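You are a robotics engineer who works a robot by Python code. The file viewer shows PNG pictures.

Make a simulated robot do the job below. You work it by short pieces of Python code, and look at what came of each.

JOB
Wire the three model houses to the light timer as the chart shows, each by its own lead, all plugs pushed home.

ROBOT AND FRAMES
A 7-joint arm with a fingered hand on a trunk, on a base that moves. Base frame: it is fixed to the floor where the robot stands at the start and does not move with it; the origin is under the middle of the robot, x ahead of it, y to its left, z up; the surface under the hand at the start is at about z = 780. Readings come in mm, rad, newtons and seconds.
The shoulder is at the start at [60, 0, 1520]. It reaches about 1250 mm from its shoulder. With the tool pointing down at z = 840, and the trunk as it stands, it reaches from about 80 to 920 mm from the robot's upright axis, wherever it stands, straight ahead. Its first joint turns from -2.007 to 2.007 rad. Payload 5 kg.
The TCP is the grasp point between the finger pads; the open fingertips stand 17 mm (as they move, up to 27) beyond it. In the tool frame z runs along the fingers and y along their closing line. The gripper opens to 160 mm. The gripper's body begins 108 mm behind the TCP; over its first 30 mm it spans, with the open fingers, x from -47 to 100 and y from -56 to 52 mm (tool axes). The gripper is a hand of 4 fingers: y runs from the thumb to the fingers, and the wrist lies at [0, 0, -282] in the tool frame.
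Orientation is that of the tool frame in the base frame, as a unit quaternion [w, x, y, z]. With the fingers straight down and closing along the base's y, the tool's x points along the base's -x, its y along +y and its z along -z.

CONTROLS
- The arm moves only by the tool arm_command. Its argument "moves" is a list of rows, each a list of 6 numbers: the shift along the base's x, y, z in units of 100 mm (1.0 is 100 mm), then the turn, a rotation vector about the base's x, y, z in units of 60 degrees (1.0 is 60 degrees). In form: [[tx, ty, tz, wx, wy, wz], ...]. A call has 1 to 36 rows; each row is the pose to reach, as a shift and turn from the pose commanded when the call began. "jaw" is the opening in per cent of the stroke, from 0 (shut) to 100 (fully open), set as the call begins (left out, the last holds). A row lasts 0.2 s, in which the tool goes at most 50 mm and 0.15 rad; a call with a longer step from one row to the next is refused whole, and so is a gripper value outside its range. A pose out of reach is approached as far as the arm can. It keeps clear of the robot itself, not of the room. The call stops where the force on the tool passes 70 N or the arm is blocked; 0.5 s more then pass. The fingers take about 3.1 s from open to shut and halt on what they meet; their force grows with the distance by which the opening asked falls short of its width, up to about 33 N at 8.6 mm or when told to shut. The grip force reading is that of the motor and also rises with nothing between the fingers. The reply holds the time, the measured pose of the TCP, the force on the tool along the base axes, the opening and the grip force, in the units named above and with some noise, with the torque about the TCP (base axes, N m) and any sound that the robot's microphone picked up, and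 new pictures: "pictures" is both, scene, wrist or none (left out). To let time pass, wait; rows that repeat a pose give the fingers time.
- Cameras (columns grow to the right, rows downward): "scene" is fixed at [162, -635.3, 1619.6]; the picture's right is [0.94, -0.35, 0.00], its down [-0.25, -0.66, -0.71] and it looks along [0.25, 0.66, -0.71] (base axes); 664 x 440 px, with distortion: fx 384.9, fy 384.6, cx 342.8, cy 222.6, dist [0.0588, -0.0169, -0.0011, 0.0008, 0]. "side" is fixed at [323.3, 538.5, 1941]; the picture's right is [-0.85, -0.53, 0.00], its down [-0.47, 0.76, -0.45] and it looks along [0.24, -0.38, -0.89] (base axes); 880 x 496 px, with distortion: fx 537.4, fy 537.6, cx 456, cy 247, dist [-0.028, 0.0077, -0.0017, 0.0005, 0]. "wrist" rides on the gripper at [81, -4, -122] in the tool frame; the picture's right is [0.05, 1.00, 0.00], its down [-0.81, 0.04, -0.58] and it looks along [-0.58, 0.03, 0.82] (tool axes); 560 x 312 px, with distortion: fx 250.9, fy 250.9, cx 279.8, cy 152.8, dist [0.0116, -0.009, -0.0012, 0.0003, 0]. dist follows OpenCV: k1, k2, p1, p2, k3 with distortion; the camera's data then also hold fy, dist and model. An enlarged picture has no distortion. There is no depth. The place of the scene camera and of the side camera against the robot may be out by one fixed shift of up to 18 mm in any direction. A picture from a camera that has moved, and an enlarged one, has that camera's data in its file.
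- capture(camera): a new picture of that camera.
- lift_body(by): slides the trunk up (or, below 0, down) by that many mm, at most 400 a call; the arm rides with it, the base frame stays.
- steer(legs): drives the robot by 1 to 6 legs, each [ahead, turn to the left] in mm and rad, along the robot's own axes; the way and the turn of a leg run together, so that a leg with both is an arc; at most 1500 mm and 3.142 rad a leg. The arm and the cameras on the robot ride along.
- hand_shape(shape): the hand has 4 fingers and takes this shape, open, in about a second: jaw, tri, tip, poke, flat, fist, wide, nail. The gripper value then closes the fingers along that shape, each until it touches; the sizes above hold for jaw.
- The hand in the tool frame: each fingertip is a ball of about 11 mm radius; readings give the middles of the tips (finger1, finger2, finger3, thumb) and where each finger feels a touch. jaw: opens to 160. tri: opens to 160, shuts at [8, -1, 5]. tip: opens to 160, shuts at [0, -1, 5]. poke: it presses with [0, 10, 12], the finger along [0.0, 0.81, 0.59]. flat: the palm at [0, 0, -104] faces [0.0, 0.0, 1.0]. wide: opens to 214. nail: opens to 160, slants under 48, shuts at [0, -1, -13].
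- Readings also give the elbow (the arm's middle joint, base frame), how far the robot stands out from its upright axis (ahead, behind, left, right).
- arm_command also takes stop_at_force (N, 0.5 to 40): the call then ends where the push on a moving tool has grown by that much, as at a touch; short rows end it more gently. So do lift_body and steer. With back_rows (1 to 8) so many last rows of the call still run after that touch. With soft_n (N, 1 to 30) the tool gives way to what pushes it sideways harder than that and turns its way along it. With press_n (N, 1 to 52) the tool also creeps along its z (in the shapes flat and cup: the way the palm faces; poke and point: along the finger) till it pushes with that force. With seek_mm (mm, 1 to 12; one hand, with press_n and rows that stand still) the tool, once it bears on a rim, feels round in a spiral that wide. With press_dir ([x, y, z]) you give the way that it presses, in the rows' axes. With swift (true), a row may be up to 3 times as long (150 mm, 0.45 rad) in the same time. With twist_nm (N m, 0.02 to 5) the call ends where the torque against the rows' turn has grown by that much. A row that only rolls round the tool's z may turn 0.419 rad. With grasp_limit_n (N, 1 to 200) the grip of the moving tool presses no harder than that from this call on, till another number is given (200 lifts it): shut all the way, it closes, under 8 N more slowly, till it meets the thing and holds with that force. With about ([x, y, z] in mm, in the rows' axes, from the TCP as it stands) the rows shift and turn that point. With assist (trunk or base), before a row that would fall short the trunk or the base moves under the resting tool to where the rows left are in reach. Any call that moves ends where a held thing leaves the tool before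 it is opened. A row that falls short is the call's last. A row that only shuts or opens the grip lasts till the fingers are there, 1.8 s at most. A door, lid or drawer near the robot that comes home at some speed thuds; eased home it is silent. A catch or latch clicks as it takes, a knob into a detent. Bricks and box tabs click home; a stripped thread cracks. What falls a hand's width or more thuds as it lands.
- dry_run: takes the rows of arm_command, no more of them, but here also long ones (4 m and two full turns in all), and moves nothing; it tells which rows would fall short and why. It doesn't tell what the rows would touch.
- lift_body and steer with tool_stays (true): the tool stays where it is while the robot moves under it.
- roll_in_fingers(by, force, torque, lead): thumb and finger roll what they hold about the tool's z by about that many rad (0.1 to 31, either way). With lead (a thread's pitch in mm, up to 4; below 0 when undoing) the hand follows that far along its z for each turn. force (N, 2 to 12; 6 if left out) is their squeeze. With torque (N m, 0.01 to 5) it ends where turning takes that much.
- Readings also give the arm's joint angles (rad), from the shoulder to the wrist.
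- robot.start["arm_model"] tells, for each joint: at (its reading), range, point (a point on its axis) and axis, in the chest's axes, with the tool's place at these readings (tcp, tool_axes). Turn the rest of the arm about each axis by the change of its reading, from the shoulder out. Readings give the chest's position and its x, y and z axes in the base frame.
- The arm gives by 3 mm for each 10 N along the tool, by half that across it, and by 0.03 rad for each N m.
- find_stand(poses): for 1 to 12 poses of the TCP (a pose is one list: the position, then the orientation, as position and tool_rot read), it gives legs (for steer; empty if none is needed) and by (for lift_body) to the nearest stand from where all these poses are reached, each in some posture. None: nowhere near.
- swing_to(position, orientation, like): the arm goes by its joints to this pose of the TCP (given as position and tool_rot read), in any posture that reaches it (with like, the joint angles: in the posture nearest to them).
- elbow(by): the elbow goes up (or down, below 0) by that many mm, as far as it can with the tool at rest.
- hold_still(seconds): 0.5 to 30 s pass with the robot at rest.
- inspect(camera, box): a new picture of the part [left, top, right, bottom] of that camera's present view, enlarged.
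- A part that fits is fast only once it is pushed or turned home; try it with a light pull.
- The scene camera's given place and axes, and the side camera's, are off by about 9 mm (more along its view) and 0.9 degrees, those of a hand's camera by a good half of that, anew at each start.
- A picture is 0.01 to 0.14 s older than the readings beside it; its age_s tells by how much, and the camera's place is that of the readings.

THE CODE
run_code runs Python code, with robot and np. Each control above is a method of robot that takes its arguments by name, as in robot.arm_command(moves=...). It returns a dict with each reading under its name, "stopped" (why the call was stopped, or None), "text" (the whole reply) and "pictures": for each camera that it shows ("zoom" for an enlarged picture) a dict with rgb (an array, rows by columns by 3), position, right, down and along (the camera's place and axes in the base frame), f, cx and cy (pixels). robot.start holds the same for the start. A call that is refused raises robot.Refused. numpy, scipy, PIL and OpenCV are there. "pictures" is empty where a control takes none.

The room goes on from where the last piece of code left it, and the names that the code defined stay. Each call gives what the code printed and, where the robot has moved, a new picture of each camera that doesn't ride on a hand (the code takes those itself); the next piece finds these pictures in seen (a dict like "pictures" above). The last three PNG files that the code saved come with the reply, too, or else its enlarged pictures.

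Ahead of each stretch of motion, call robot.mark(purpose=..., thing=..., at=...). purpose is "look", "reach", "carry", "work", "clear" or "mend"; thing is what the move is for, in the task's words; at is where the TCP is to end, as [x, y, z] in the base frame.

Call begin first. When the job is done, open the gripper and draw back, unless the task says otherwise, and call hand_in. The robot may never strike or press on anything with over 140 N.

Request:
begin()

```text
The code runs in /workdir/runs/start0.
time: 0.0
position: [436.6, -462.7, 1119.9]
tool_rot: [0.0, -0.001, 1.0, 0.001]
wrist_force: [0.0, 0.0, 0.2]
torque: [0.03, 0.01, -0.02]
opening: 159.9
finger_force: 0.0
shape: jaw
fingertips: [[30.2, 90.5, 7.7], [-0.1, 89.1, 7.3], [-30.0, 89.5, 6.9], [-1.1, -92.2, 4.0]]
joint angles: [1.089, 0.86, 0.246, 1.958, -0.513, 0.384, -2.016]
elbow: [257.0, -355.5, 1814.0]
trunk travel left (down, up): [-875.0, 115.0]
robot x, y, heading: [3.4, -1.6, -0.001]
stands out: [502.0, 310.0, 350.0, 571.0]
chest position: [-0.2, -1.1, 1519.1]
chest axes: [[1.0, 0.0, -0.0001], [0.0, 1.0, 0.0002], [0.0001, -0.0002, 1.0]]
at 0 s; pictures: scene, side
```

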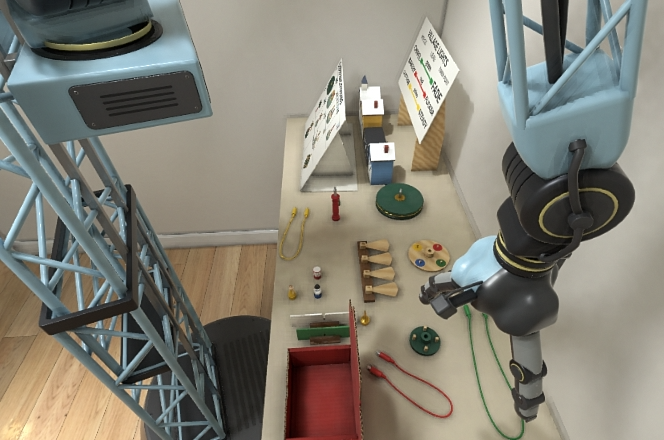

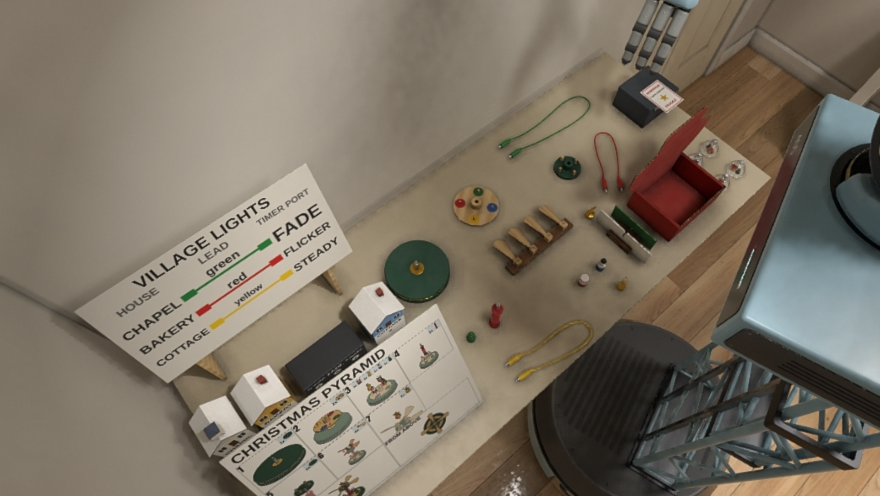

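```python
print(robot.start.keys())
for k,v in robot.start.items():
    if k not in ('pictures','text'): print(k, v)
for c,p in robot.start['pictures'].items():
    print(c, {k:v for k,v in p.items() if k!='rgb'})
r=robot.inspect(camera='side', box=[60,150,380,400])
r=robot.inspect(camera='side', box=[170,260,450,480])
r=robot.inspect(camera='scene', box=[280,0,480,220])
print({k:v for k,v in r['pictures']['zoom'].items() if k!='rgb'}, r['pictures']['zoom']['rgb'].shape)
```

```text
dict_keys(['stopped', 'text', 'time', 'position', 'tool_rot', 'wrist_force', 'torque', 'opening', 'finger_force', 'shape', 'fingertips', 'joint angles', 'elbow', 'trunk travel left (down, up)', 'robot x, y, heading', 'stands out', 'chest position', 'chest axes', 'pictures', 'arm_model'])
stopped None
time 0.0
position [436.6, -462.7, 1119.9]
tool_rot [0.0, -0.001, 1.0, 0.001]
wrist_force [0.0, 0.0, 0.2]
torque [0.03, 0.01, -0.02]
opening 159.9
finger_force 0.0
shape jaw
fingertips [[30.2, 90.5, 7.7], [-0.1, 89.1, 7.3], [-30.0, 89.5, 6.9], [-1.1, -92.2, 4.0]]
joint angles [1.089, 0.86, 0.246, 1.958, -0.513, 0.384, -2.016]
elbow [257.0, -355.5, 1814.0]
trunk travel left (down, up) [-875.0, 115.0]
robot x, y, heading [3.4, -1.6, -0.001]
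stands out [502.0, 310.0, 350.0, 571.0]
chest position [-0.2, -1.1, 1519.1]
chest axes [[1.0, 0.0, -0.0001], [0.0, 1.0, 0.0002], [0.0001, -0.0002, 1.0]]
arm_model {'at': [1.08856, 0.86097, 0.24557, 1.95791, -0.5126, 0.38327, -2.01673], 'range': [[-1.95477, 1.95477], [-0.31416, 2.70526], [-2.56563, 2.56563], [0.03491, 2.56563], [-2.86234, 2.86234], [-2.00713, 2.00713], [-3.00197, 3.00197]], 'point': [[59.9, 0.2, -99.9], [59.9, 0.2, 0.1], [112.6, -100.4, 97.7], [257.4, -354.5, 293.7], [329.7, -412.4, 171.1], [435.6, -462.8, -119.5], [435.7, -462.7, -189.5]], 'axis': [[0.0001, -0.0002, -1.0], [0.886, 0.4637, 0.0], [0.3516, -0.6719, 0.6519], [0.786, 0.5902, 0.1843], [0.3382, -0.1608, -0.9272], [0.4311, 0.9023, 0.0007], [0.0008, 0.0004, -1.0]], 'slides': [False, False, False, False, False, False, False], 'tcp': [435.8, -462.7, -401.2], 'tool_axes': [[-1.0, -0.0002, -0.0008], [-0.0002, 1.0, 0.0004], [0.0008, 0.0004, -1.0]]}
scene {'position': array([ 162. , -635.3, 1619.6]), 'right': array([ 0.9357, -0.3528,  0.    ]), 'down': array([-0.2489, -0.6603, -0.7086]), 'along': array([ 0.25  ,  0.663 , -0.7057]), 'f': 384.9, 'cx': 342.8, 'cy': 222.6, 'fy': 384.6, 'dist': array([ 0.0588, -0.0169, -0.0011,  0.0008,  0.    ]), 'model': 'radial', 'age_s': 0.037}
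wrist {'position': array([ 353.6, -466.8, 1242.3]), 'right': array([-5.120e-02,  9.987e-01,  4.000e-04]), 'down': array([0.8148, 0.0415, 0.5783]), 'along': array([ 0.5775,  0.0298, -0.8159]), 'f': 250.9, 'cx': 279.8, 'cy': 152.8, 'fy': 250.9, 'dist': array([ 0.0116, -0.009 , -0.0012,  0.0003,  0.    ]), 'model': 'radial', 'age_s': 0.034}
side {'position': array([ 323.3,  538.5, 1941. ]), 'right': array([-0.8488, -0.5288,  0.    ]), 'down': array([-0.4714,  0.7567, -0.453 ]), 'along': array([ 0.2396, -0.3845, -0.8915]), 'f': 537.4, 'cx': 456.0, 'cy': 247.0, 'fy': 537.6, 'dist': array([-0.028 ,  0.0077, -0.0017,  0.0005,  0.    ]), 'model': 'radial', 'age_s': 0.025}
{'position': array([ 162. , -635.3, 1619.6]), 'right': array([ 0.9357, -0.3528,  0.    ]), 'down': array([-0.2489, -0.6603, -0.7086]), 'along': array([ 0.25  ,  0.663 , -0.7057]), 'f': 785.3, 'cx': 257.0, 'cy': 445.6, 'age_s': 0.037} (441, 664, 3)
at 0 s; pictures: 002_zoom.png, 003_zoom.png, 004_zoom.png
```

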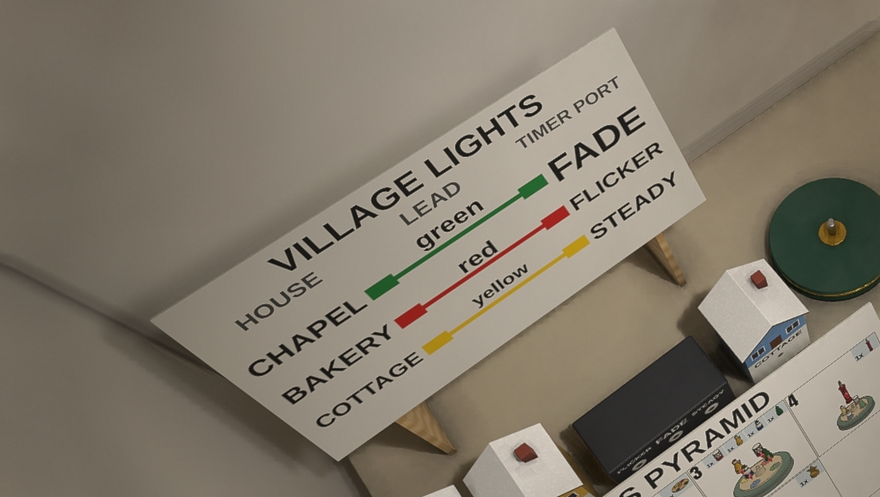

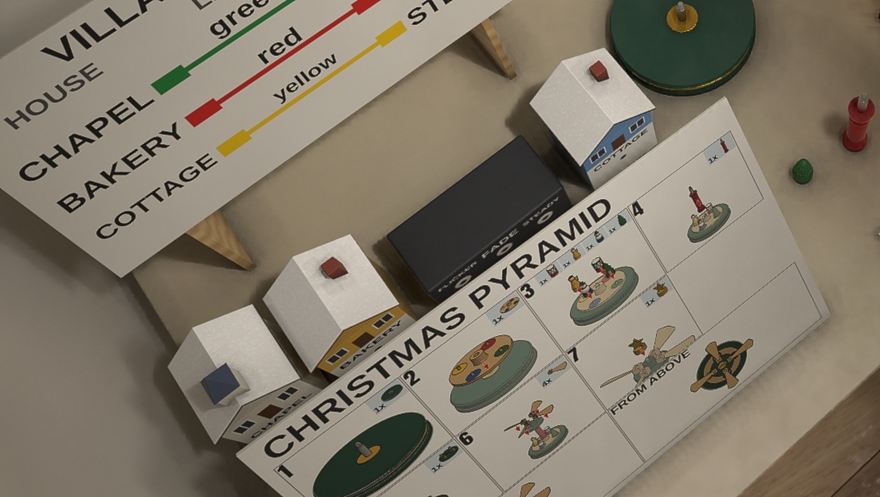

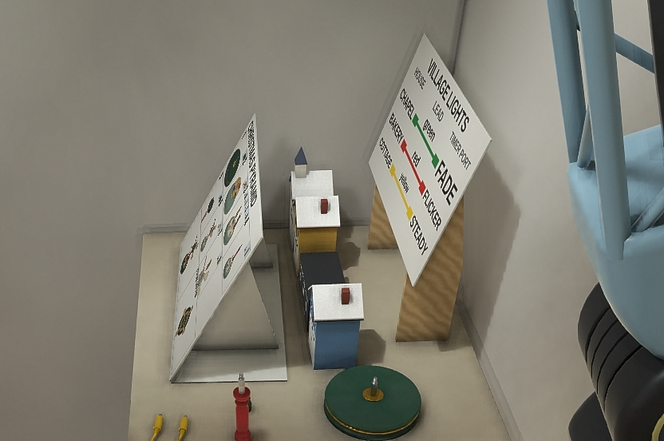

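```python
import cv2
from PIL import Image
Z={}
def zoom(cam, box, name=None):
    r=robot.inspect(camera=cam, box=box)
    p=r['pictures']['zoom']
    if name: Z[name]=p
    return p
zoom('side',[270,310,380,400],'s_timer')
zoom('side',[180,350,310,470],'s_houses')
zoom('scene',[295,50,415,200],'c_h')
```

```text
at 0 s; pictures: 005_zoom.png, 006_zoom.png, 007_zoom.png
```

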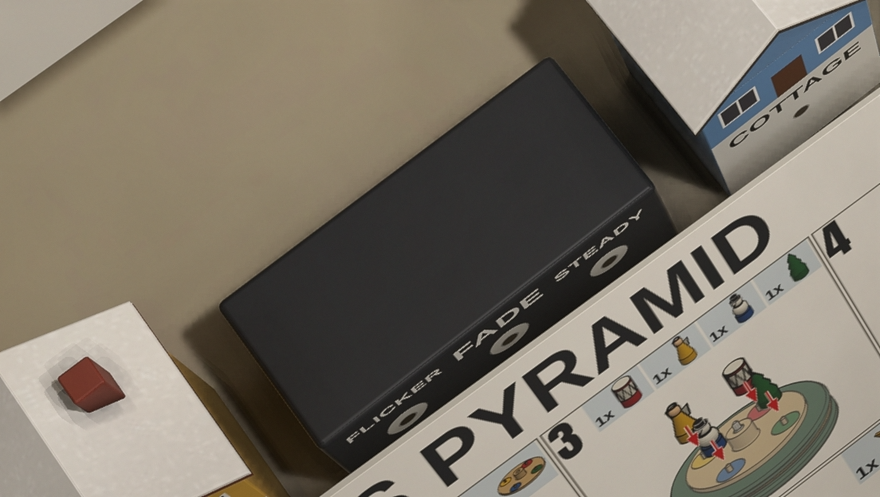

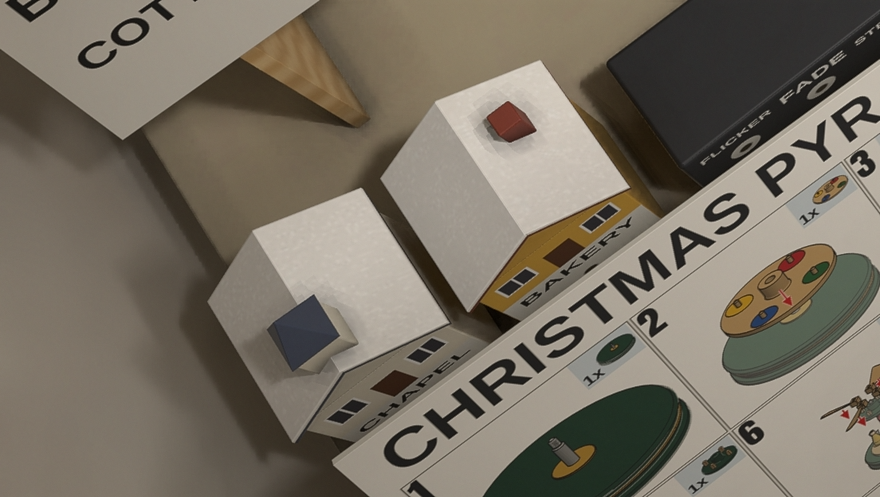

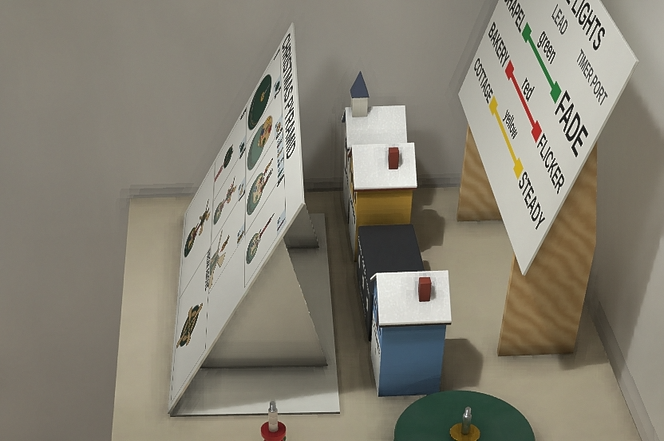

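```python
def ray(p,u,v):
    f=p['f']; fy=p.get('fy',f)
    if 'dist' in p and p['dist'] is not None:
        K=np.array([[f,0,p['cx']],[0,fy,p['cy']],[0,0,1.]])
        x,y=cv2.undistortPoints(np.array([[[u,v]]],float),K,np.array(p['dist'],float))[0,0]
    else:
        x=(u-p['cx'])/f; y=(v-p['cy'])/fy
    d=np.array(p['along'])+x*np.array(p['right'])+y*np.array(p['down'])
    return np.array(p['position'],float), d/np.linalg.norm(d)
def onz(p,u,v,z=780):
    o,d=ray(p,u,v); return o+d*(z-o[2])/d[2]
def onplane(p,u,v,pt,n):
    o,d=ray(p,u,v); return o+d*np.dot(np.array(pt)-o,n)/np.dot(d,n)
def tri(*obs):
    A=np.zeros((3,3)); b=np.zeros(3); R=[]
    for p,u,v in obs:
        o,d=ray(p,u,v); M=np.eye(3)-np.outer(d,d); A+=M; b+=M@o; R.append((o,M))
    X=np.linalg.solve(A,b)
    return X,[float(np.linalg.norm(M@(X-o))) for o,M in R]
def proj(p,X):
    d=np.array(X,float)-np.array(p['position']); z=d@np.array(p['along'])
    x=d@np.array(p['right'])/z; y=d@np.array(p['down'])/z
    if 'dist' in p and p['dist'] is not None:
        k1,k2,p1,p2,k3=p['dist']; r2=x*x+y*y; s=1+k1*r2+k2*r2*r2+k3*r2**3
        x,y=x*s+2*p1*x*y+p2*(r2+2*x*x), y*s+p1*(r2+2*y*y)+2*p2*x*y
    return np.array([p['cx']+p['f']*x,p['cy']+p.get('fy',p['f'])*y])
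np.set_printoptions(precision=1,suppress=True)
S=robot.start['pictures']['side']; C=robot.start['pictures']['scene']
ch=Z['c_h']
print('stand near front foot',onz(ch,168,414),'near back',onz(ch,340,412),'far back',onz(ch,325,213))
print('cottage near foot',onz(ch,380,396),onz(ch,441,393))
print('table far',onz(ch,131,197))
print('top near corner',tri((ch,304,205),(S,437,304)))
print('top far corner',tri((ch,293,23),(S,219,461)))
print('low near corner',tri((ch,168,414),(S,483,400)))
print('steeple',tri((ch,360,70),(Z['s_houses'],303,335)))
print('cottage chimney',tri((ch,425,280),(S,380,292)))
for n,(a,b) in dict(y1=((294,211),(509,364)),y2=((306,211),(517,380)),r1=((379,354),(606,191)),r2=((369,369),(621,190)),g1=((466,308),(500,147)),g2=((484,310),(511,157))).items():
    print(n,onz(C,*a,785),onz(S,*b,785))
print('table corners',onz(S,772,177),onz(S,604,50),onz(S,428,496),onz(C,287,116),onz(C,262,440))
w=robot.start['pictures']['wrist']
Image.fromarray(w['rgb']).resize((1120,624),Image.LANCZOS).save('w.png')
zoom('side',[480,80,650,210],'s_leads')
zoom('side',[470,290,620,400],'s_y')
```

```text
stand near front foot [377.2 344.9 780. ] near back [560.6 279.5 780. ] far back [704.1 686.1 780. ]
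cottage near foot [614.5 289.7 780. ] [682.6 269.8 780. ]
table far [461.1 824.4 780. ]
top near corner (array([ 521.3,  272.3, 1057.3]), [8.510152496670155, 8.510152496670077])
top far corner (array([ 661.6,  668.3, 1061.6]), [11.650431739781677, 11.650431739781535])
low near corner (array([382.6, 322.1, 799.2]), [10.308615016016951, 10.308615016016972])
steeple (array([737.2, 648. , 997.7]), [5.341574227800257, 5.341574227800415])
cottage chimney (array([659.8, 275.8, 939.2]), [8.415039516417874, 8.415039516417867])
y1 [331.5 252.  785. ] [385.  221.4 785. ]
y2 [367.  238.7 785. ] [353.2 242.7 785. ]
r1 [ 385.  -277.4  785. ] [ 393.7 -298.3  785. ]
r2 [ 349.8 -301.3  785. ] [ 362.3 -321.5  785. ]
g1 [ 638.5 -242.6  785. ] [ 692.5 -275.7  785. ]
g2 [ 676.7 -262.7  785. ] [ 651.6 -262.7  785. ]
table corners [  41.7 -573.   780. ] [ 608.8 -756.7  780. ] [390.8 535.  780. ] [464.  837.8 780. ] [  99.5 -353.8  780. ]
at 0 s; pictures: w.png
```

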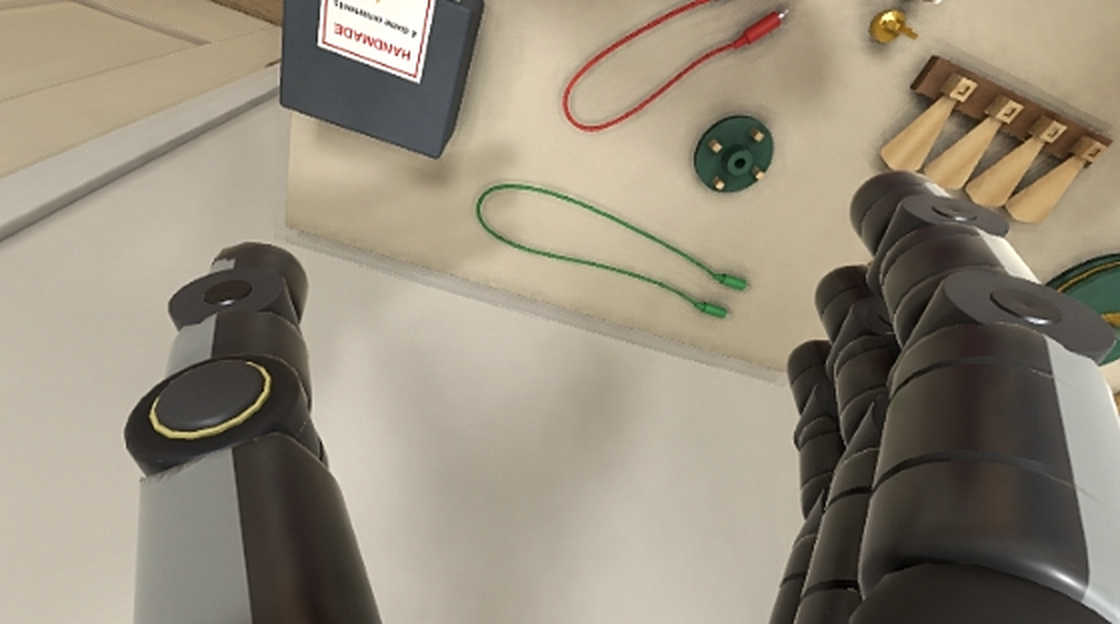

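```python
zoom('side',[485,125,545,170],'s_g')
zoom('side',[495,345,555,390],'s_yp')
zoom('scene',[295,130,375,200],'c_stand')
```

```text
at 0 s; pictures: 010_zoom.png, 011_zoom.png, 012_zoom.png
```

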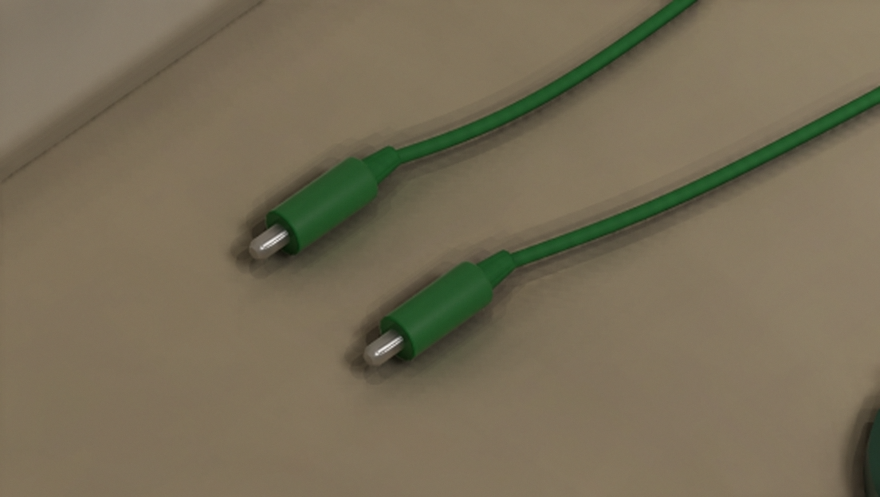

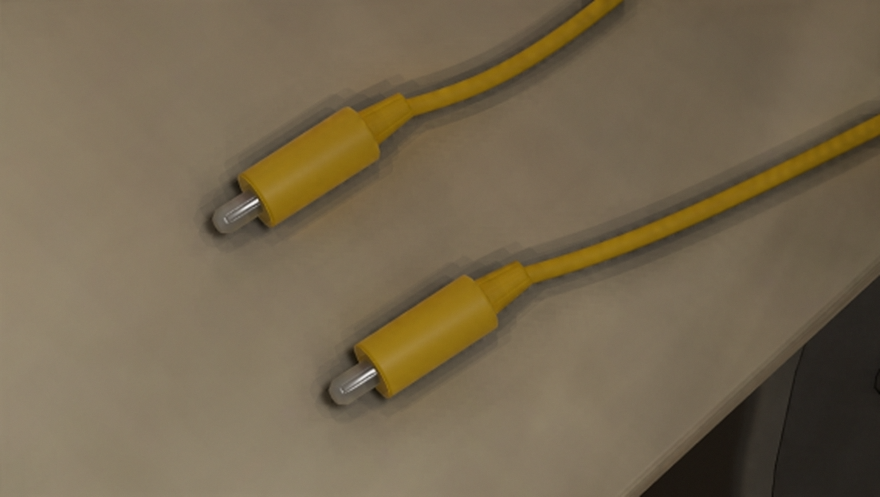

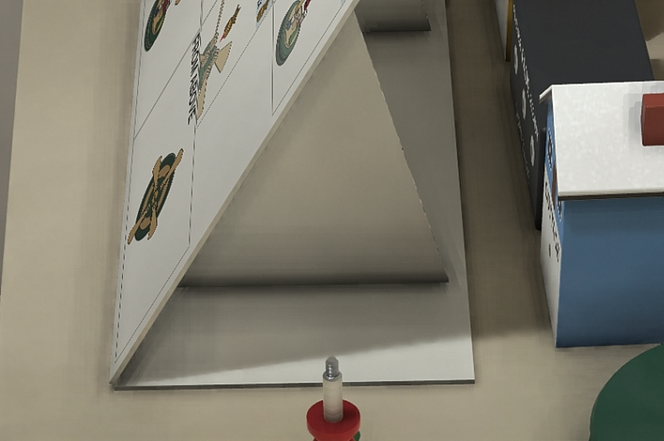

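```python
a=onz(S,772,177); b=onz(S,428,496)
ev=(b-a)/np.linalg.norm(b-a); eu=np.array([ev[1],-ev[0],0]); print(eu,ev,np.degrees(np.arctan2(eu[1],eu[0])))
def projv(p,X):
    d=X-np.array(p['position']); z=d@np.array(p['along'])
    x=d@np.array(p['right'])/z; y=d@np.array(p['down'])/z
    if 'dist' in p and p['dist'] is not None:
        k1,k2,p1,p2,k3=p['dist']; r2=x*x+y*y; s=1+k1*r2+k2*r2*r2+k3*r2**3
        x,y=x*s+2*p1*x*y+p2*(r2+2*x*x), y*s+p1*(r2+2*y*y)+2*p2*x*y
    return (p['cx']+p['f']*x).astype(np.float32),(p['cy']+p.get('fy',p['f'])*y).astype(np.float32)
def ortho(p,vr=(1000,-600),ur=(900,100),z=780,s=1.0,grid=100):
    vs=np.arange(vr[0],vr[1],-1/s); us=np.arange(ur[0],ur[1],-1/s)
    V,U=np.meshgrid(vs,us)
    X=U[...,None]*eu+V[...,None]*ev+np.array([0,0,z])
    mx,my=projv(p,X)
    im=cv2.remap(np.ascontiguousarray(p['rgb']),mx,my,cv2.INTER_CUBIC)
    for v in range(int(np.ceil(vr[1]/grid))*grid,int(vr[0])+1,grid):
        x=int((vr[0]-v)*s); cv2.line(im,(x,0),(x,im.shape[0]),(0,255,255),1); cv2.putText(im,str(v),(x+2,12),0,0.4,(255,255,255),1)
    for u in range(int(np.ceil(ur[1]/grid))*grid,int(ur[0])+1,grid):
        y=int((ur[0]-u)*s); cv2.line(im,(0,y),(im.shape[1],y),(0,255,255),1); cv2.putText(im,str(u),(2,y-2),0,0.4,(255,255,255),1)
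    return im
Image.fromarray(ortho(S,s=0.9)).save('o1.png'); Image.fromarray(ortho(C,s=0.9)).save('o2.png')
zoom('scene',[400,180,664,440],'c_hand'); Image.fromarray(Z['c_hand']['rgb']).save('hand.png')
```

```text
[ 1.  -0.3  0. ] [0.3 1.  0. ] -17.488077864134635
at 0 s; pictures: o1.png, o2.png, hand.png
```

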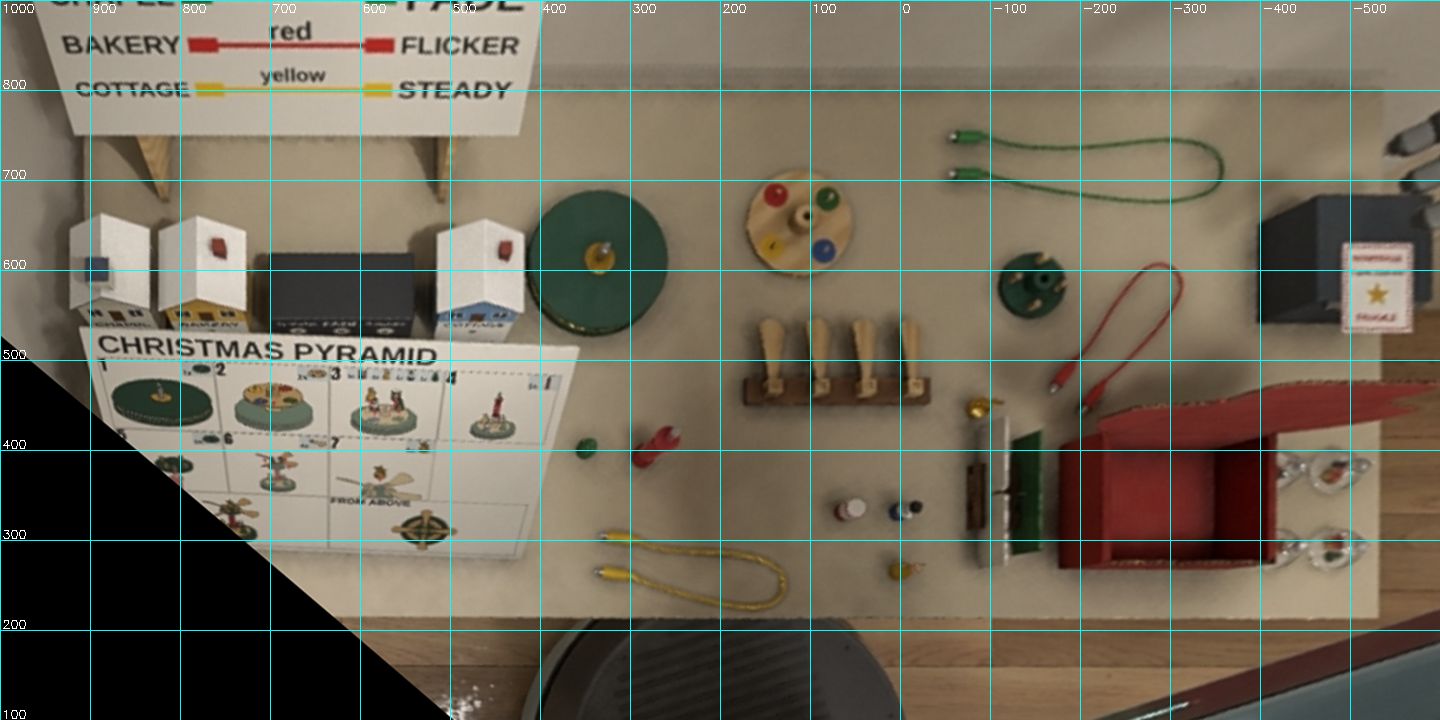

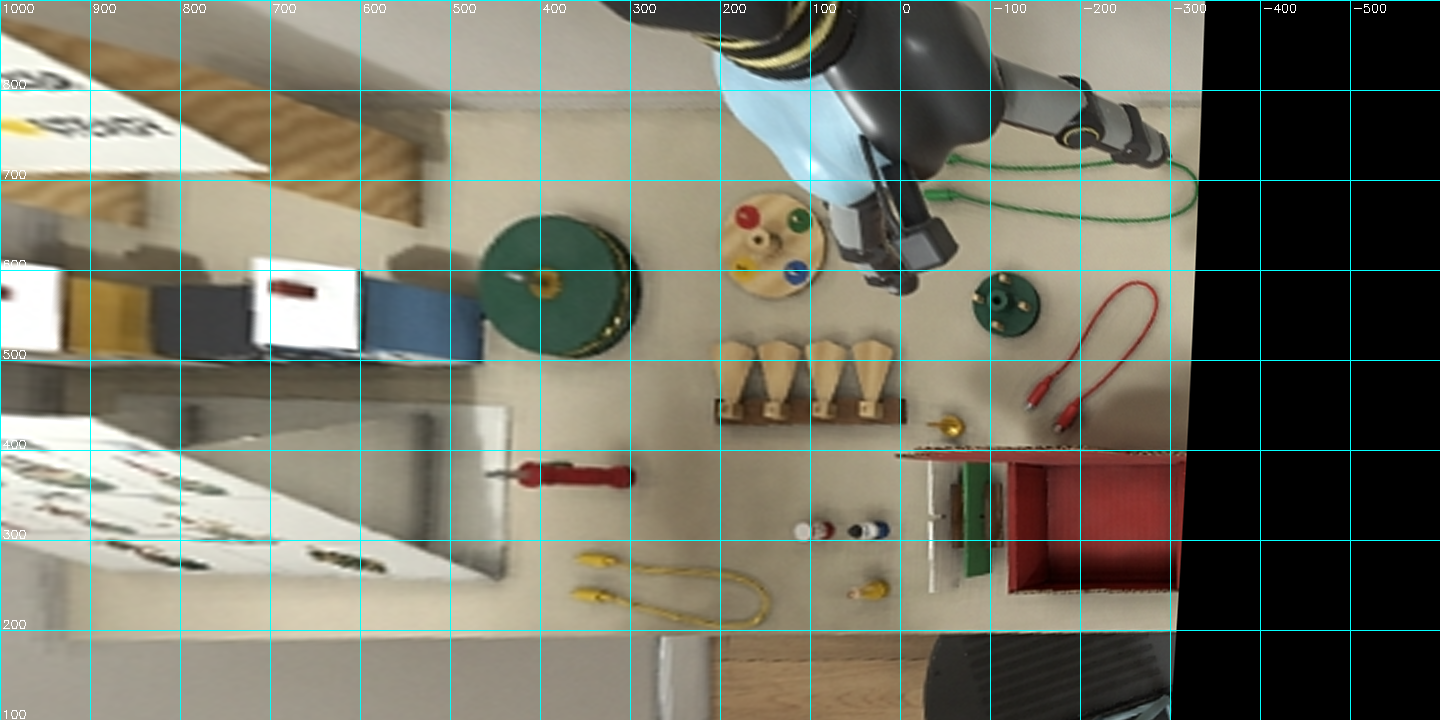

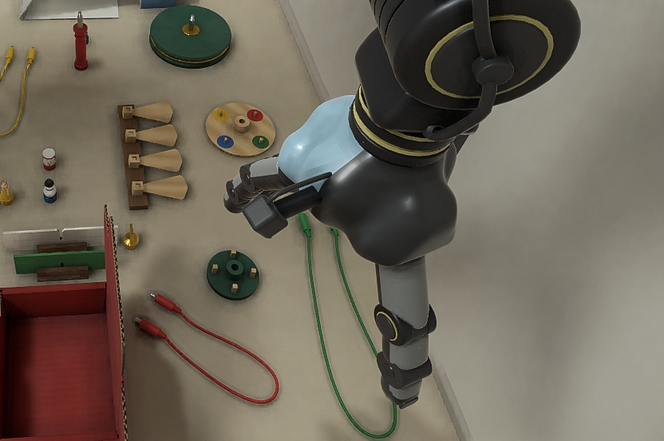

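```python
zoom('side',[440,230,880,496],'s_floor')
zoom('scene',[0,160,400,440],'c_floor')
zoom('side',[540,120,680,230],'s_mid')
```

```text
at 0 s; pictures: 014_zoom.png, 015_zoom.png, 016_zoom.png
```

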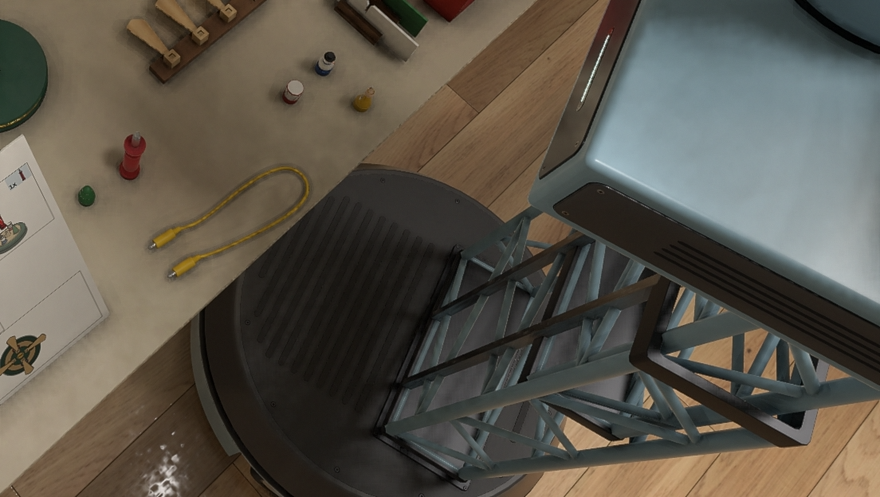

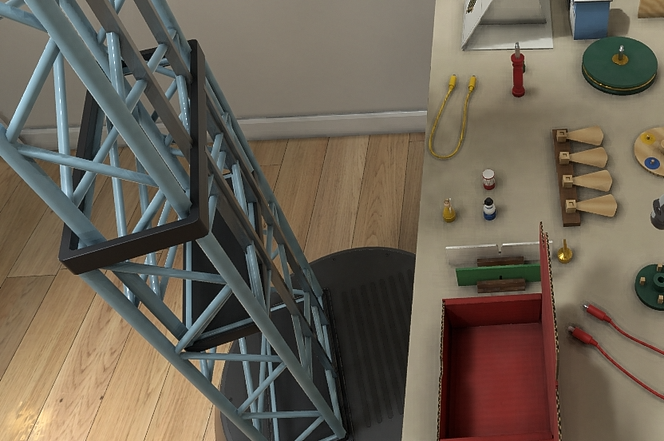

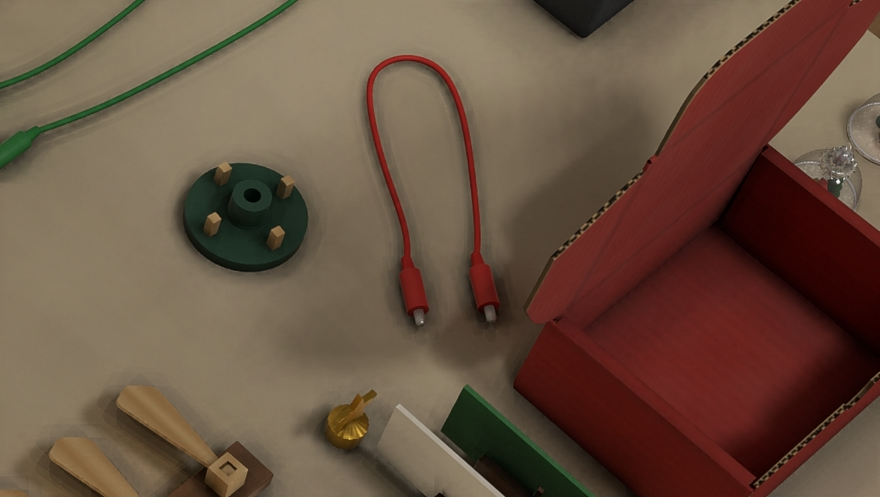

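```python
zoom('scene',[345,290,495,390],'c_mid')
zoom('wrist',[270,0,560,170],'w_mid')
zoom('scene',[275,170,455,290],'c_mid2')
```

```text
at 0 s; pictures: 017_zoom.png, 018_zoom.png, 019_zoom.png
```

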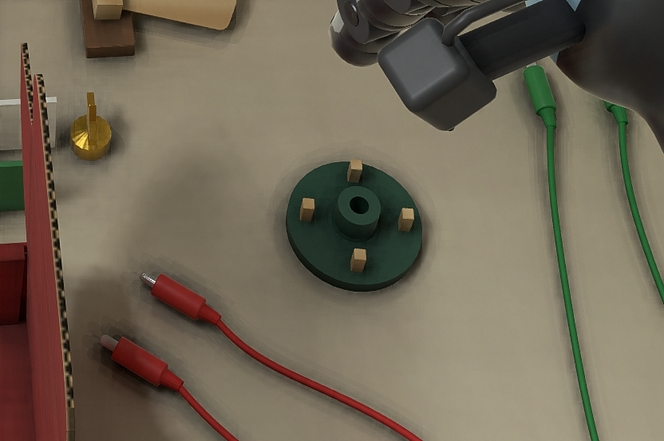

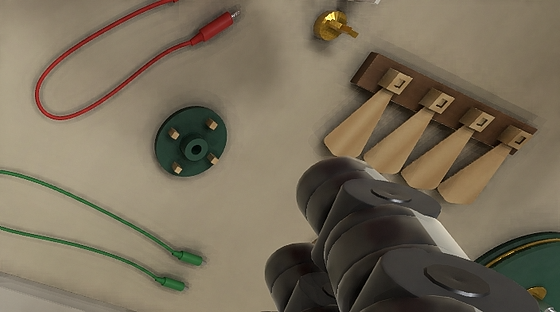

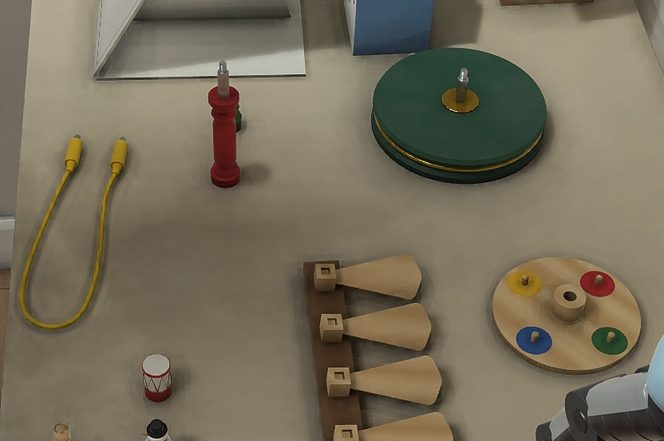

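```python
zoom('side',[380,180,620,400],'s_mid2')
zoom('side',[590,0,750,130],'s_tips')
zoom('scene',[400,250,560,430],'c_tips')
```

```text
at 0 s; pictures: 020_zoom.png, 021_zoom.png, 022_zoom.png
```

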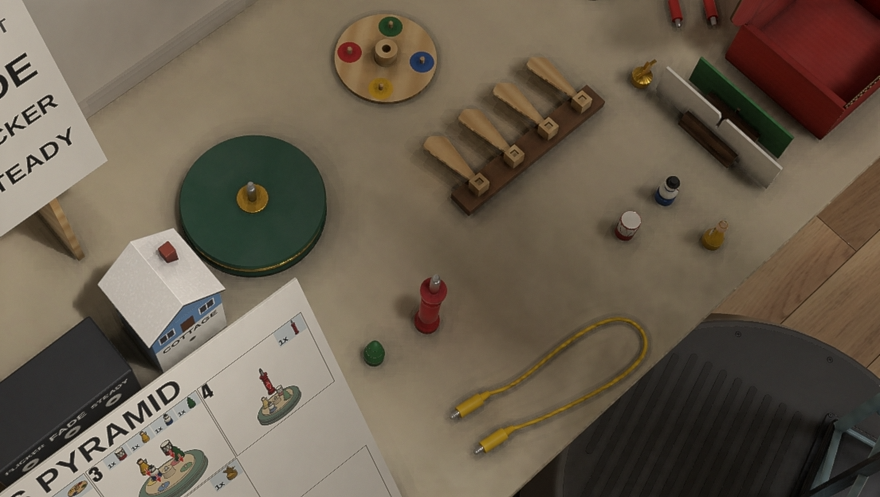

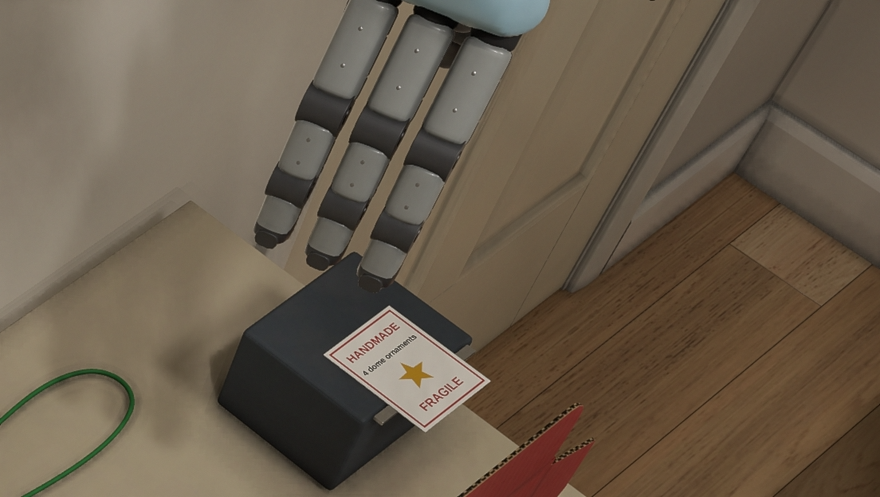

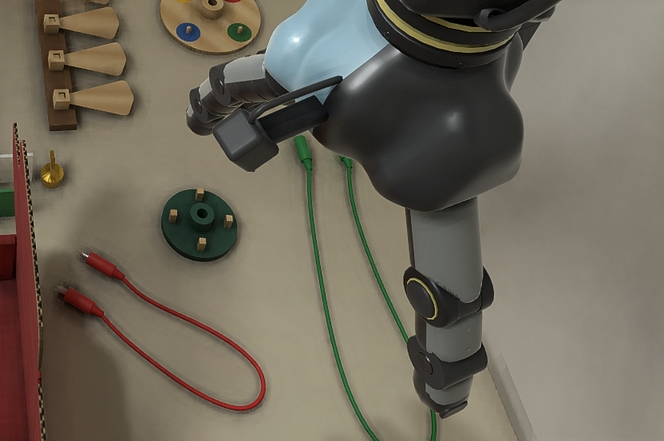

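```python
from scipy.optimize import least_squares
from scipy.spatial.transform import Rotation as Rot
def qR(q): return Rot.from_quat([q[1],q[2],q[3],q[0]]).as_matrix()
def Rq(R):
    q=Rot.from_matrix(R).as_quat(); return [float(q[3]),float(q[0]),float(q[1]),float(q[2])]
def corr(p,d):
    q=dict(p); R=Rot.from_rotvec(np.radians(d[3:6])).as_matrix()
    A=np.array([p['right'],p['down'],p['along']],float).T
    U_,_,Vt=np.linalg.svd(A); A=U_@Vt
    q['position']=np.array(p['position'])+A@d[:3]
    A2=A@R
    q['right'],q['down'],q['along']=A2[:,0],A2[:,1],A2[:,2]
    return q
OB={
'r1':[('s_mid',420,324),('c_mid',143,276),('w_mid',239,11)],
'r2':[('s_mid',491,320),('c_mid',103,340)],
'hub':[('s_mid',252,195),('c_mid',358,205),('w_mid',196,150)],
'g1':[('s_g',367,359),('w_mid',206,261)],
'g2':[('s_g',253,252),('w_mid',189,287)],
'y2':[('s_yp',217,225),('c_mid2',123,137)],
'y1':[('s_yp',333,396),('c_mid2',77,136)],
'col':[('s_mid2',437,277),('c_mid2',223,62)],
'spike':[('s_mid2',250,184),('c_mid2',464,70)],
'wd':[('s_mid2',386,48),('c_mid2',570,296)],
'v1':[('s_mid2',481,183),('c_mid2',325,273),('w_mid',520,138)],
'v2':[('s_mid2',515,155),('c_mid2',331,324),('w_mid',481,121)],
'v3':[('s_mid2',549,127),('c_mid2',338,377),('w_mid',441,102)],
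'v4':[('s_mid2',584,98),('w_mid',399,81)],
'drum':[('s_mid2',631,219),('c_mid2',156,363)],
'tn':[('s_mid2',296,278),('c_h',304,205)],
'tf':[('s_houses',332,461),('c_h',293,23)],
'ln':[('s_floor',107,316),('c_stand',111,384)],
'steeple':[('s_houses',303,335),('c_h',360,70)],
}
R0=qR(robot.start['tool_rot']); P0=np.array(robot.start['position']); ft=[P0+R0@np.array(t) for t in robot.start['fingertips']]
KN=[(ft[0],'s_tips',377,272),(ft[1],'s_tips',326,252),(ft[2],'s_tips',272,229),(ft[3],'c_tips',440,395),(ft[0],'c_tips',202,117)]
names=list(OB)
X0=np.array([tri(*[(Z[a],u,v) for a,u,v in OB[n]])[0] for n in names])
def unpack(x): return {'s':x[0:6],'c':x[6:12],'w':x[12:18]},x[18],x[19:].reshape(-1,3)
def res(x):
    D,zt,X=unpack(x); r=[]
    cache={}
    def cam(a):
        if a not in cache: cache[a]=corr(Z[a],D[a[0]])
        return cache[a]
    for n,P in zip(names,X):
        for a,u,v in OB[n]:
            p=cam(a); dist=np.linalg.norm(P-p['position'])
            r+=list((proj(p,P)-[u,v])*dist/p['f']/0.8)
        if n in('r1','r2','g1','g2','y1','y2'): r.append((P[2]-zt-7)/0.7)
    for P,a,u,v in KN:
        p=cam(a); dist=np.linalg.norm(P-p['position']); r+=list((proj(p,P)-[u,v])*dist/p['f']/3)
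    r+=list(D['s'][:3]/9)+list(D['c'][:3]/9)+list(D['w'][:3]/3)+list(D['s'][3:]/.6)+list(D['c'][3:]/.6)+list(D['w'][3:]/.35)
    r.append((zt-780)/8)
    return np.array(r)
sol=least_squares(res,np.r_[np.zeros(18),780,X0.ravel()])
D,zt,X=unpack(sol.x); print(D,zt,sol.cost)
np.set_printoptions(precision=2,suppress=True)
Sc=corr(S,D['s']); Cc=corr(C,D['c'])
def cz(n): return corr(Z[n],D[n[0]])
a=onz(Sc,772,177,zt); b=onz(Sc,428,496,zt)
ev=(b-a)/np.linalg.norm(b-a); eu=np.array([ev[1],-ev[0],0]); ez=np.array([0,0,1.]); print(eu,ev,np.degrees(np.arctan2(eu[1],eu[0])))
T=np.array([eu,ev,ez]).T
def uvh(P): return T.T@(np.array(P)-[0,0,zt])
def xyz(u,v,h): return T@np.array([u,v,h],float)+[0,0,zt]
for n,P in zip(names,X): print(n,P,uvh(P))
print('edge',uvh(a),uvh(b),uvh(onz(Cc,287,116,zt)),uvh(onz(Cc,262,440,zt)),'wall',uvh(onz(Sc,604,50,zt)))
ch=cz('c_h'); cs=cz('c_stand')
print('plate',uvh(onz(cs,474,381,zt+3)),uvh(onz(ch,325,213,zt+3)),uvh(onz(cs,111,386,zt+1)))
print('rib1 foot',uvh(onz(cs,447,283,zt+3)),'rib2',uvh(onz(cs,430,30,zt+3)))
print('rib1 top',uvh(onplane(cs,357,10,onz(cs,447,283,zt+3),ev)))
print('cottage',uvh(onz(cs,556,347,zt)),'timer',uvh(onz(cs,539,229,zt)))
print('eave',uvh(onplane(cs,558,195,onz(cs,556,347,zt)-5*ev,ev)),'ridge',uvh(onplane(cs,553,85,onz(cs,556,347,zt)+35*ev,ev)))
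```

```text
{'s': array([11.6, -9.1, 12.1, -0.9, -0.1, -0.2]), 'c': array([10.9, -5.4, -0.8, -0.9, -0.1,  0.5]), 'w': array([-0.3, -0.5, -3.8, -0.1, -0.1,  0.1])} 778.395447499027 51.346670590446166
[ 0.95 -0.3   0.  ] [0.3  0.95 0.  ] -17.284131844819854
r1 [ 383.84 -285.76  785.31] [ 451.41 -158.81    6.91]
r2 [ 351.45 -309.13  785.29] [ 427.43 -190.75    6.9 ]
hub [ 499.75 -299.12  805.12] [ 566.05 -137.13   26.73]
g1 [ 641.64 -245.03  785.29] [685.47 -43.33   6.9 ]
g2 [ 679.92 -256.54  785.75] [725.44 -42.94   7.36]
y2 [380.46 229.95 785.51] [294.96 332.61   7.11]
y1 [344.47 246.56 785.21] [255.66 337.77   6.81]
col [447.79 156.55 907.54] [381.06 282.52 129.15]
spike [661.01 147.3  840.08] [587.39 337.04  61.68]
wd [638.78 -78.23 803.89] [633.18 115.09  25.5 ]
v1 [473.49   8.26 806.31] [449.65 148.57  27.91]
v2 [459.4  -38.61 805.59] [450.13  99.62  27.19]
v3 [444.58 -86.   805.97] [450.05  49.97  27.58]
v4 [ 428.63 -135.3   807.84] [449.47  -1.84  29.45]
drum [325.25 -33.02 814.88] [320.37  65.11  36.48]
tn [ 522.89  264.2  1043.62] [420.78 407.63 265.23]
tf [ 667.14  665.64 1037.61] [439.25 833.8  259.22]
ln [381.78 321.15 779.69] [269.13 420.08   1.29]
steeple [742.91 645.16 972.38] [517.68 836.75 193.98]
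edge [ 203.3  -523.22    0.  ] [203.3  621.34   0.  ] [209.2 900.3   0. ] [ 205.08 -317.09    0.  ] wall [ 786.75 -521.19    0.  ]
plate [459.48 406.57   3.  ] [477.42 820.05   3.  ] [268.86 418.75   1.  ]
rib1 foot [452.13 488.94   3.  ] rib2 [462.33 737.57   3.  ]
rib1 top [405.16 488.94 178.28]
cottage [506.11 434.3    0.  ] timer [508.28 537.     0.  ]
eave [501.9  429.3  104.16] ridge [502.26 469.3  142.54]
at 0 s; pictures: none, as the robot has not moved
```

```python
print('chart top near',uvh(tri((Sc,305,164),(Cc,460,69))[0]),'low near',uvh(tri((Sc,353,252),(Cc,420,143))[0]))
print('chart top far',uvh(tri((Sc,76,311),(Cc,427,16))[0]),'low far',uvh(tri((Sc,169,383),(Cc,398,81))[0]))
cf=cz('c_floor'); print('far wall at floor',uvh(onz(cf,425,132,0)),uvh(onz(cf,240,142,0)))
print('ring',tri((cf,196,42),(cz('s_floor'),635,360)))
sm=cz('s_mid'); cm=cz('c_mid')
print('lid',[ (uvh(t[0]),t[1]) for t in [tri((sm,553,256),(cm,24,44)),tri((sm,527,310),(cm,24,170))]])
print('box near back corner',uvh(onz(sm,515,387,zt)))
st=cz('s_timer')
for n,px in dict(flicker=(406,417),fade=(509,339),steady=(609,260),cottage=(801,111)).items():
    print(n,uvh(onplane(st,*px,xyz(508,537,0),eu)))
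print('timer top',uvh(onplane(st,655,187,xyz(508,537,0),eu)),uvh(onplane(st,320,445,xyz(510,537,0),eu)))
sh=cz('s_houses')
print('bakery sock',uvh(onplane(sh,591,268,xyz(511,537,0),eu)),'gables',uvh(onplane(sh,527,235,xyz(507,537,0),eu)),uvh(onplane(sh,343,372,xyz(508,537,0),eu)))
def Rt(yaw=0,tilt=0,roll=0):
    # yaw: way the plug's pin (-x tool) points, from +u; tilt: fingers lean to the pin; roll: about the pin, + leans the wrist to the thumb side
    B=np.array([[-1,0,0],[0,1,0],[0,0,-1.]])
    return T@Rot.from_euler('z',yaw,degrees=True).as_matrix()@Rot.from_euler('x',roll,degrees=True).as_matrix()@Rot.from_euler('y',-tilt,degrees=True).as_matrix()@B
last=robot.start
CMD=[np.array(last['position']),qR(last['tool_rot'])]
def rows_for(poses):
    p0,R0=CMD
    return [[*map(float,(p-p0)/100),*map(float,Rot.from_matrix(R@R0.T).as_rotvec()/(np.pi/3))] for p,R in poses]
def dry(poses):
    r=robot.dry_run(moves=rows_for(poses)); print(r['text']); return r
print(T.T@Rt(90,0,-30))
r=dry([(xyz(470,620,340),Rt(90,0,-30)),(xyz(388,620,190),Rt(90,0,-30)),(xyz(260,620,210),Rt(90,0,-30))]); print(r.keys())
r=dry([(xyz(450,600,340),Rt(0,15,0)),(xyz(488,745,35),Rt(0,15,0)),(xyz(490,840,35),Rt(0,15,40))])
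```

```text
chart top near [729.72 442.21 382.73] low near [654.36 443.59 153.31]
chart top far [733.55 862.29 377.55] low far [656.41 865.21 150.83]
far wall at floor [  67.18  886.73 -778.4 ] [-572.76  885.87 -778.4 ]
ring (array([ -34.51,  160.37, 1056.33]), [1.3406716951329531, 1.3406716951329054])
lid [(array([ 391.61, -124.65,  176.84]), [0.2529633758648946, 0.2529633758648839]), (array([ 393.69, -145.34,  100.77]), [3.0678400023127237, 3.0678400023127375])]
box near back corner [ 391.15 -172.66    0.  ]
flicker [508.   659.99  41.31]
fade [508.   613.88  37.97]
steady [508.   567.11  37.9 ]
cottage [508.   474.49  35.02]
timer top [508.  538.4  73.5] [510.   687.5   72.38]
bakery sock [511.   752.84  30.81] gables [507.   751.39 140.75] [508.   843.28 144.31]
[[-0.   -0.87  0.5 ]
 [-1.    0.   -0.  ]
 [ 0.   -0.5  -0.87]]
every row is in reach
fingertips at the last pose, as now bent (base frame): [[352.0, 508.0, 936.0], [361.0, 537.0, 936.0], [370.0, 566.0, 936.0], [510.0, 490.0, 1030.0]]
dict_keys(['stopped', 'text', 'every row is in reach', 'fingertips at the last pose, as now bent (base frame)', 'pictures'])
every row is in reach
fingertips at the last pose, as now bent (base frame): [[714.0, 739.0, 859.0], [740.0, 726.0, 865.0], [767.0, 712.0, 871.0], [697.0, 591.0, 750.0]]
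at 0 s; pictures: scene, side
```

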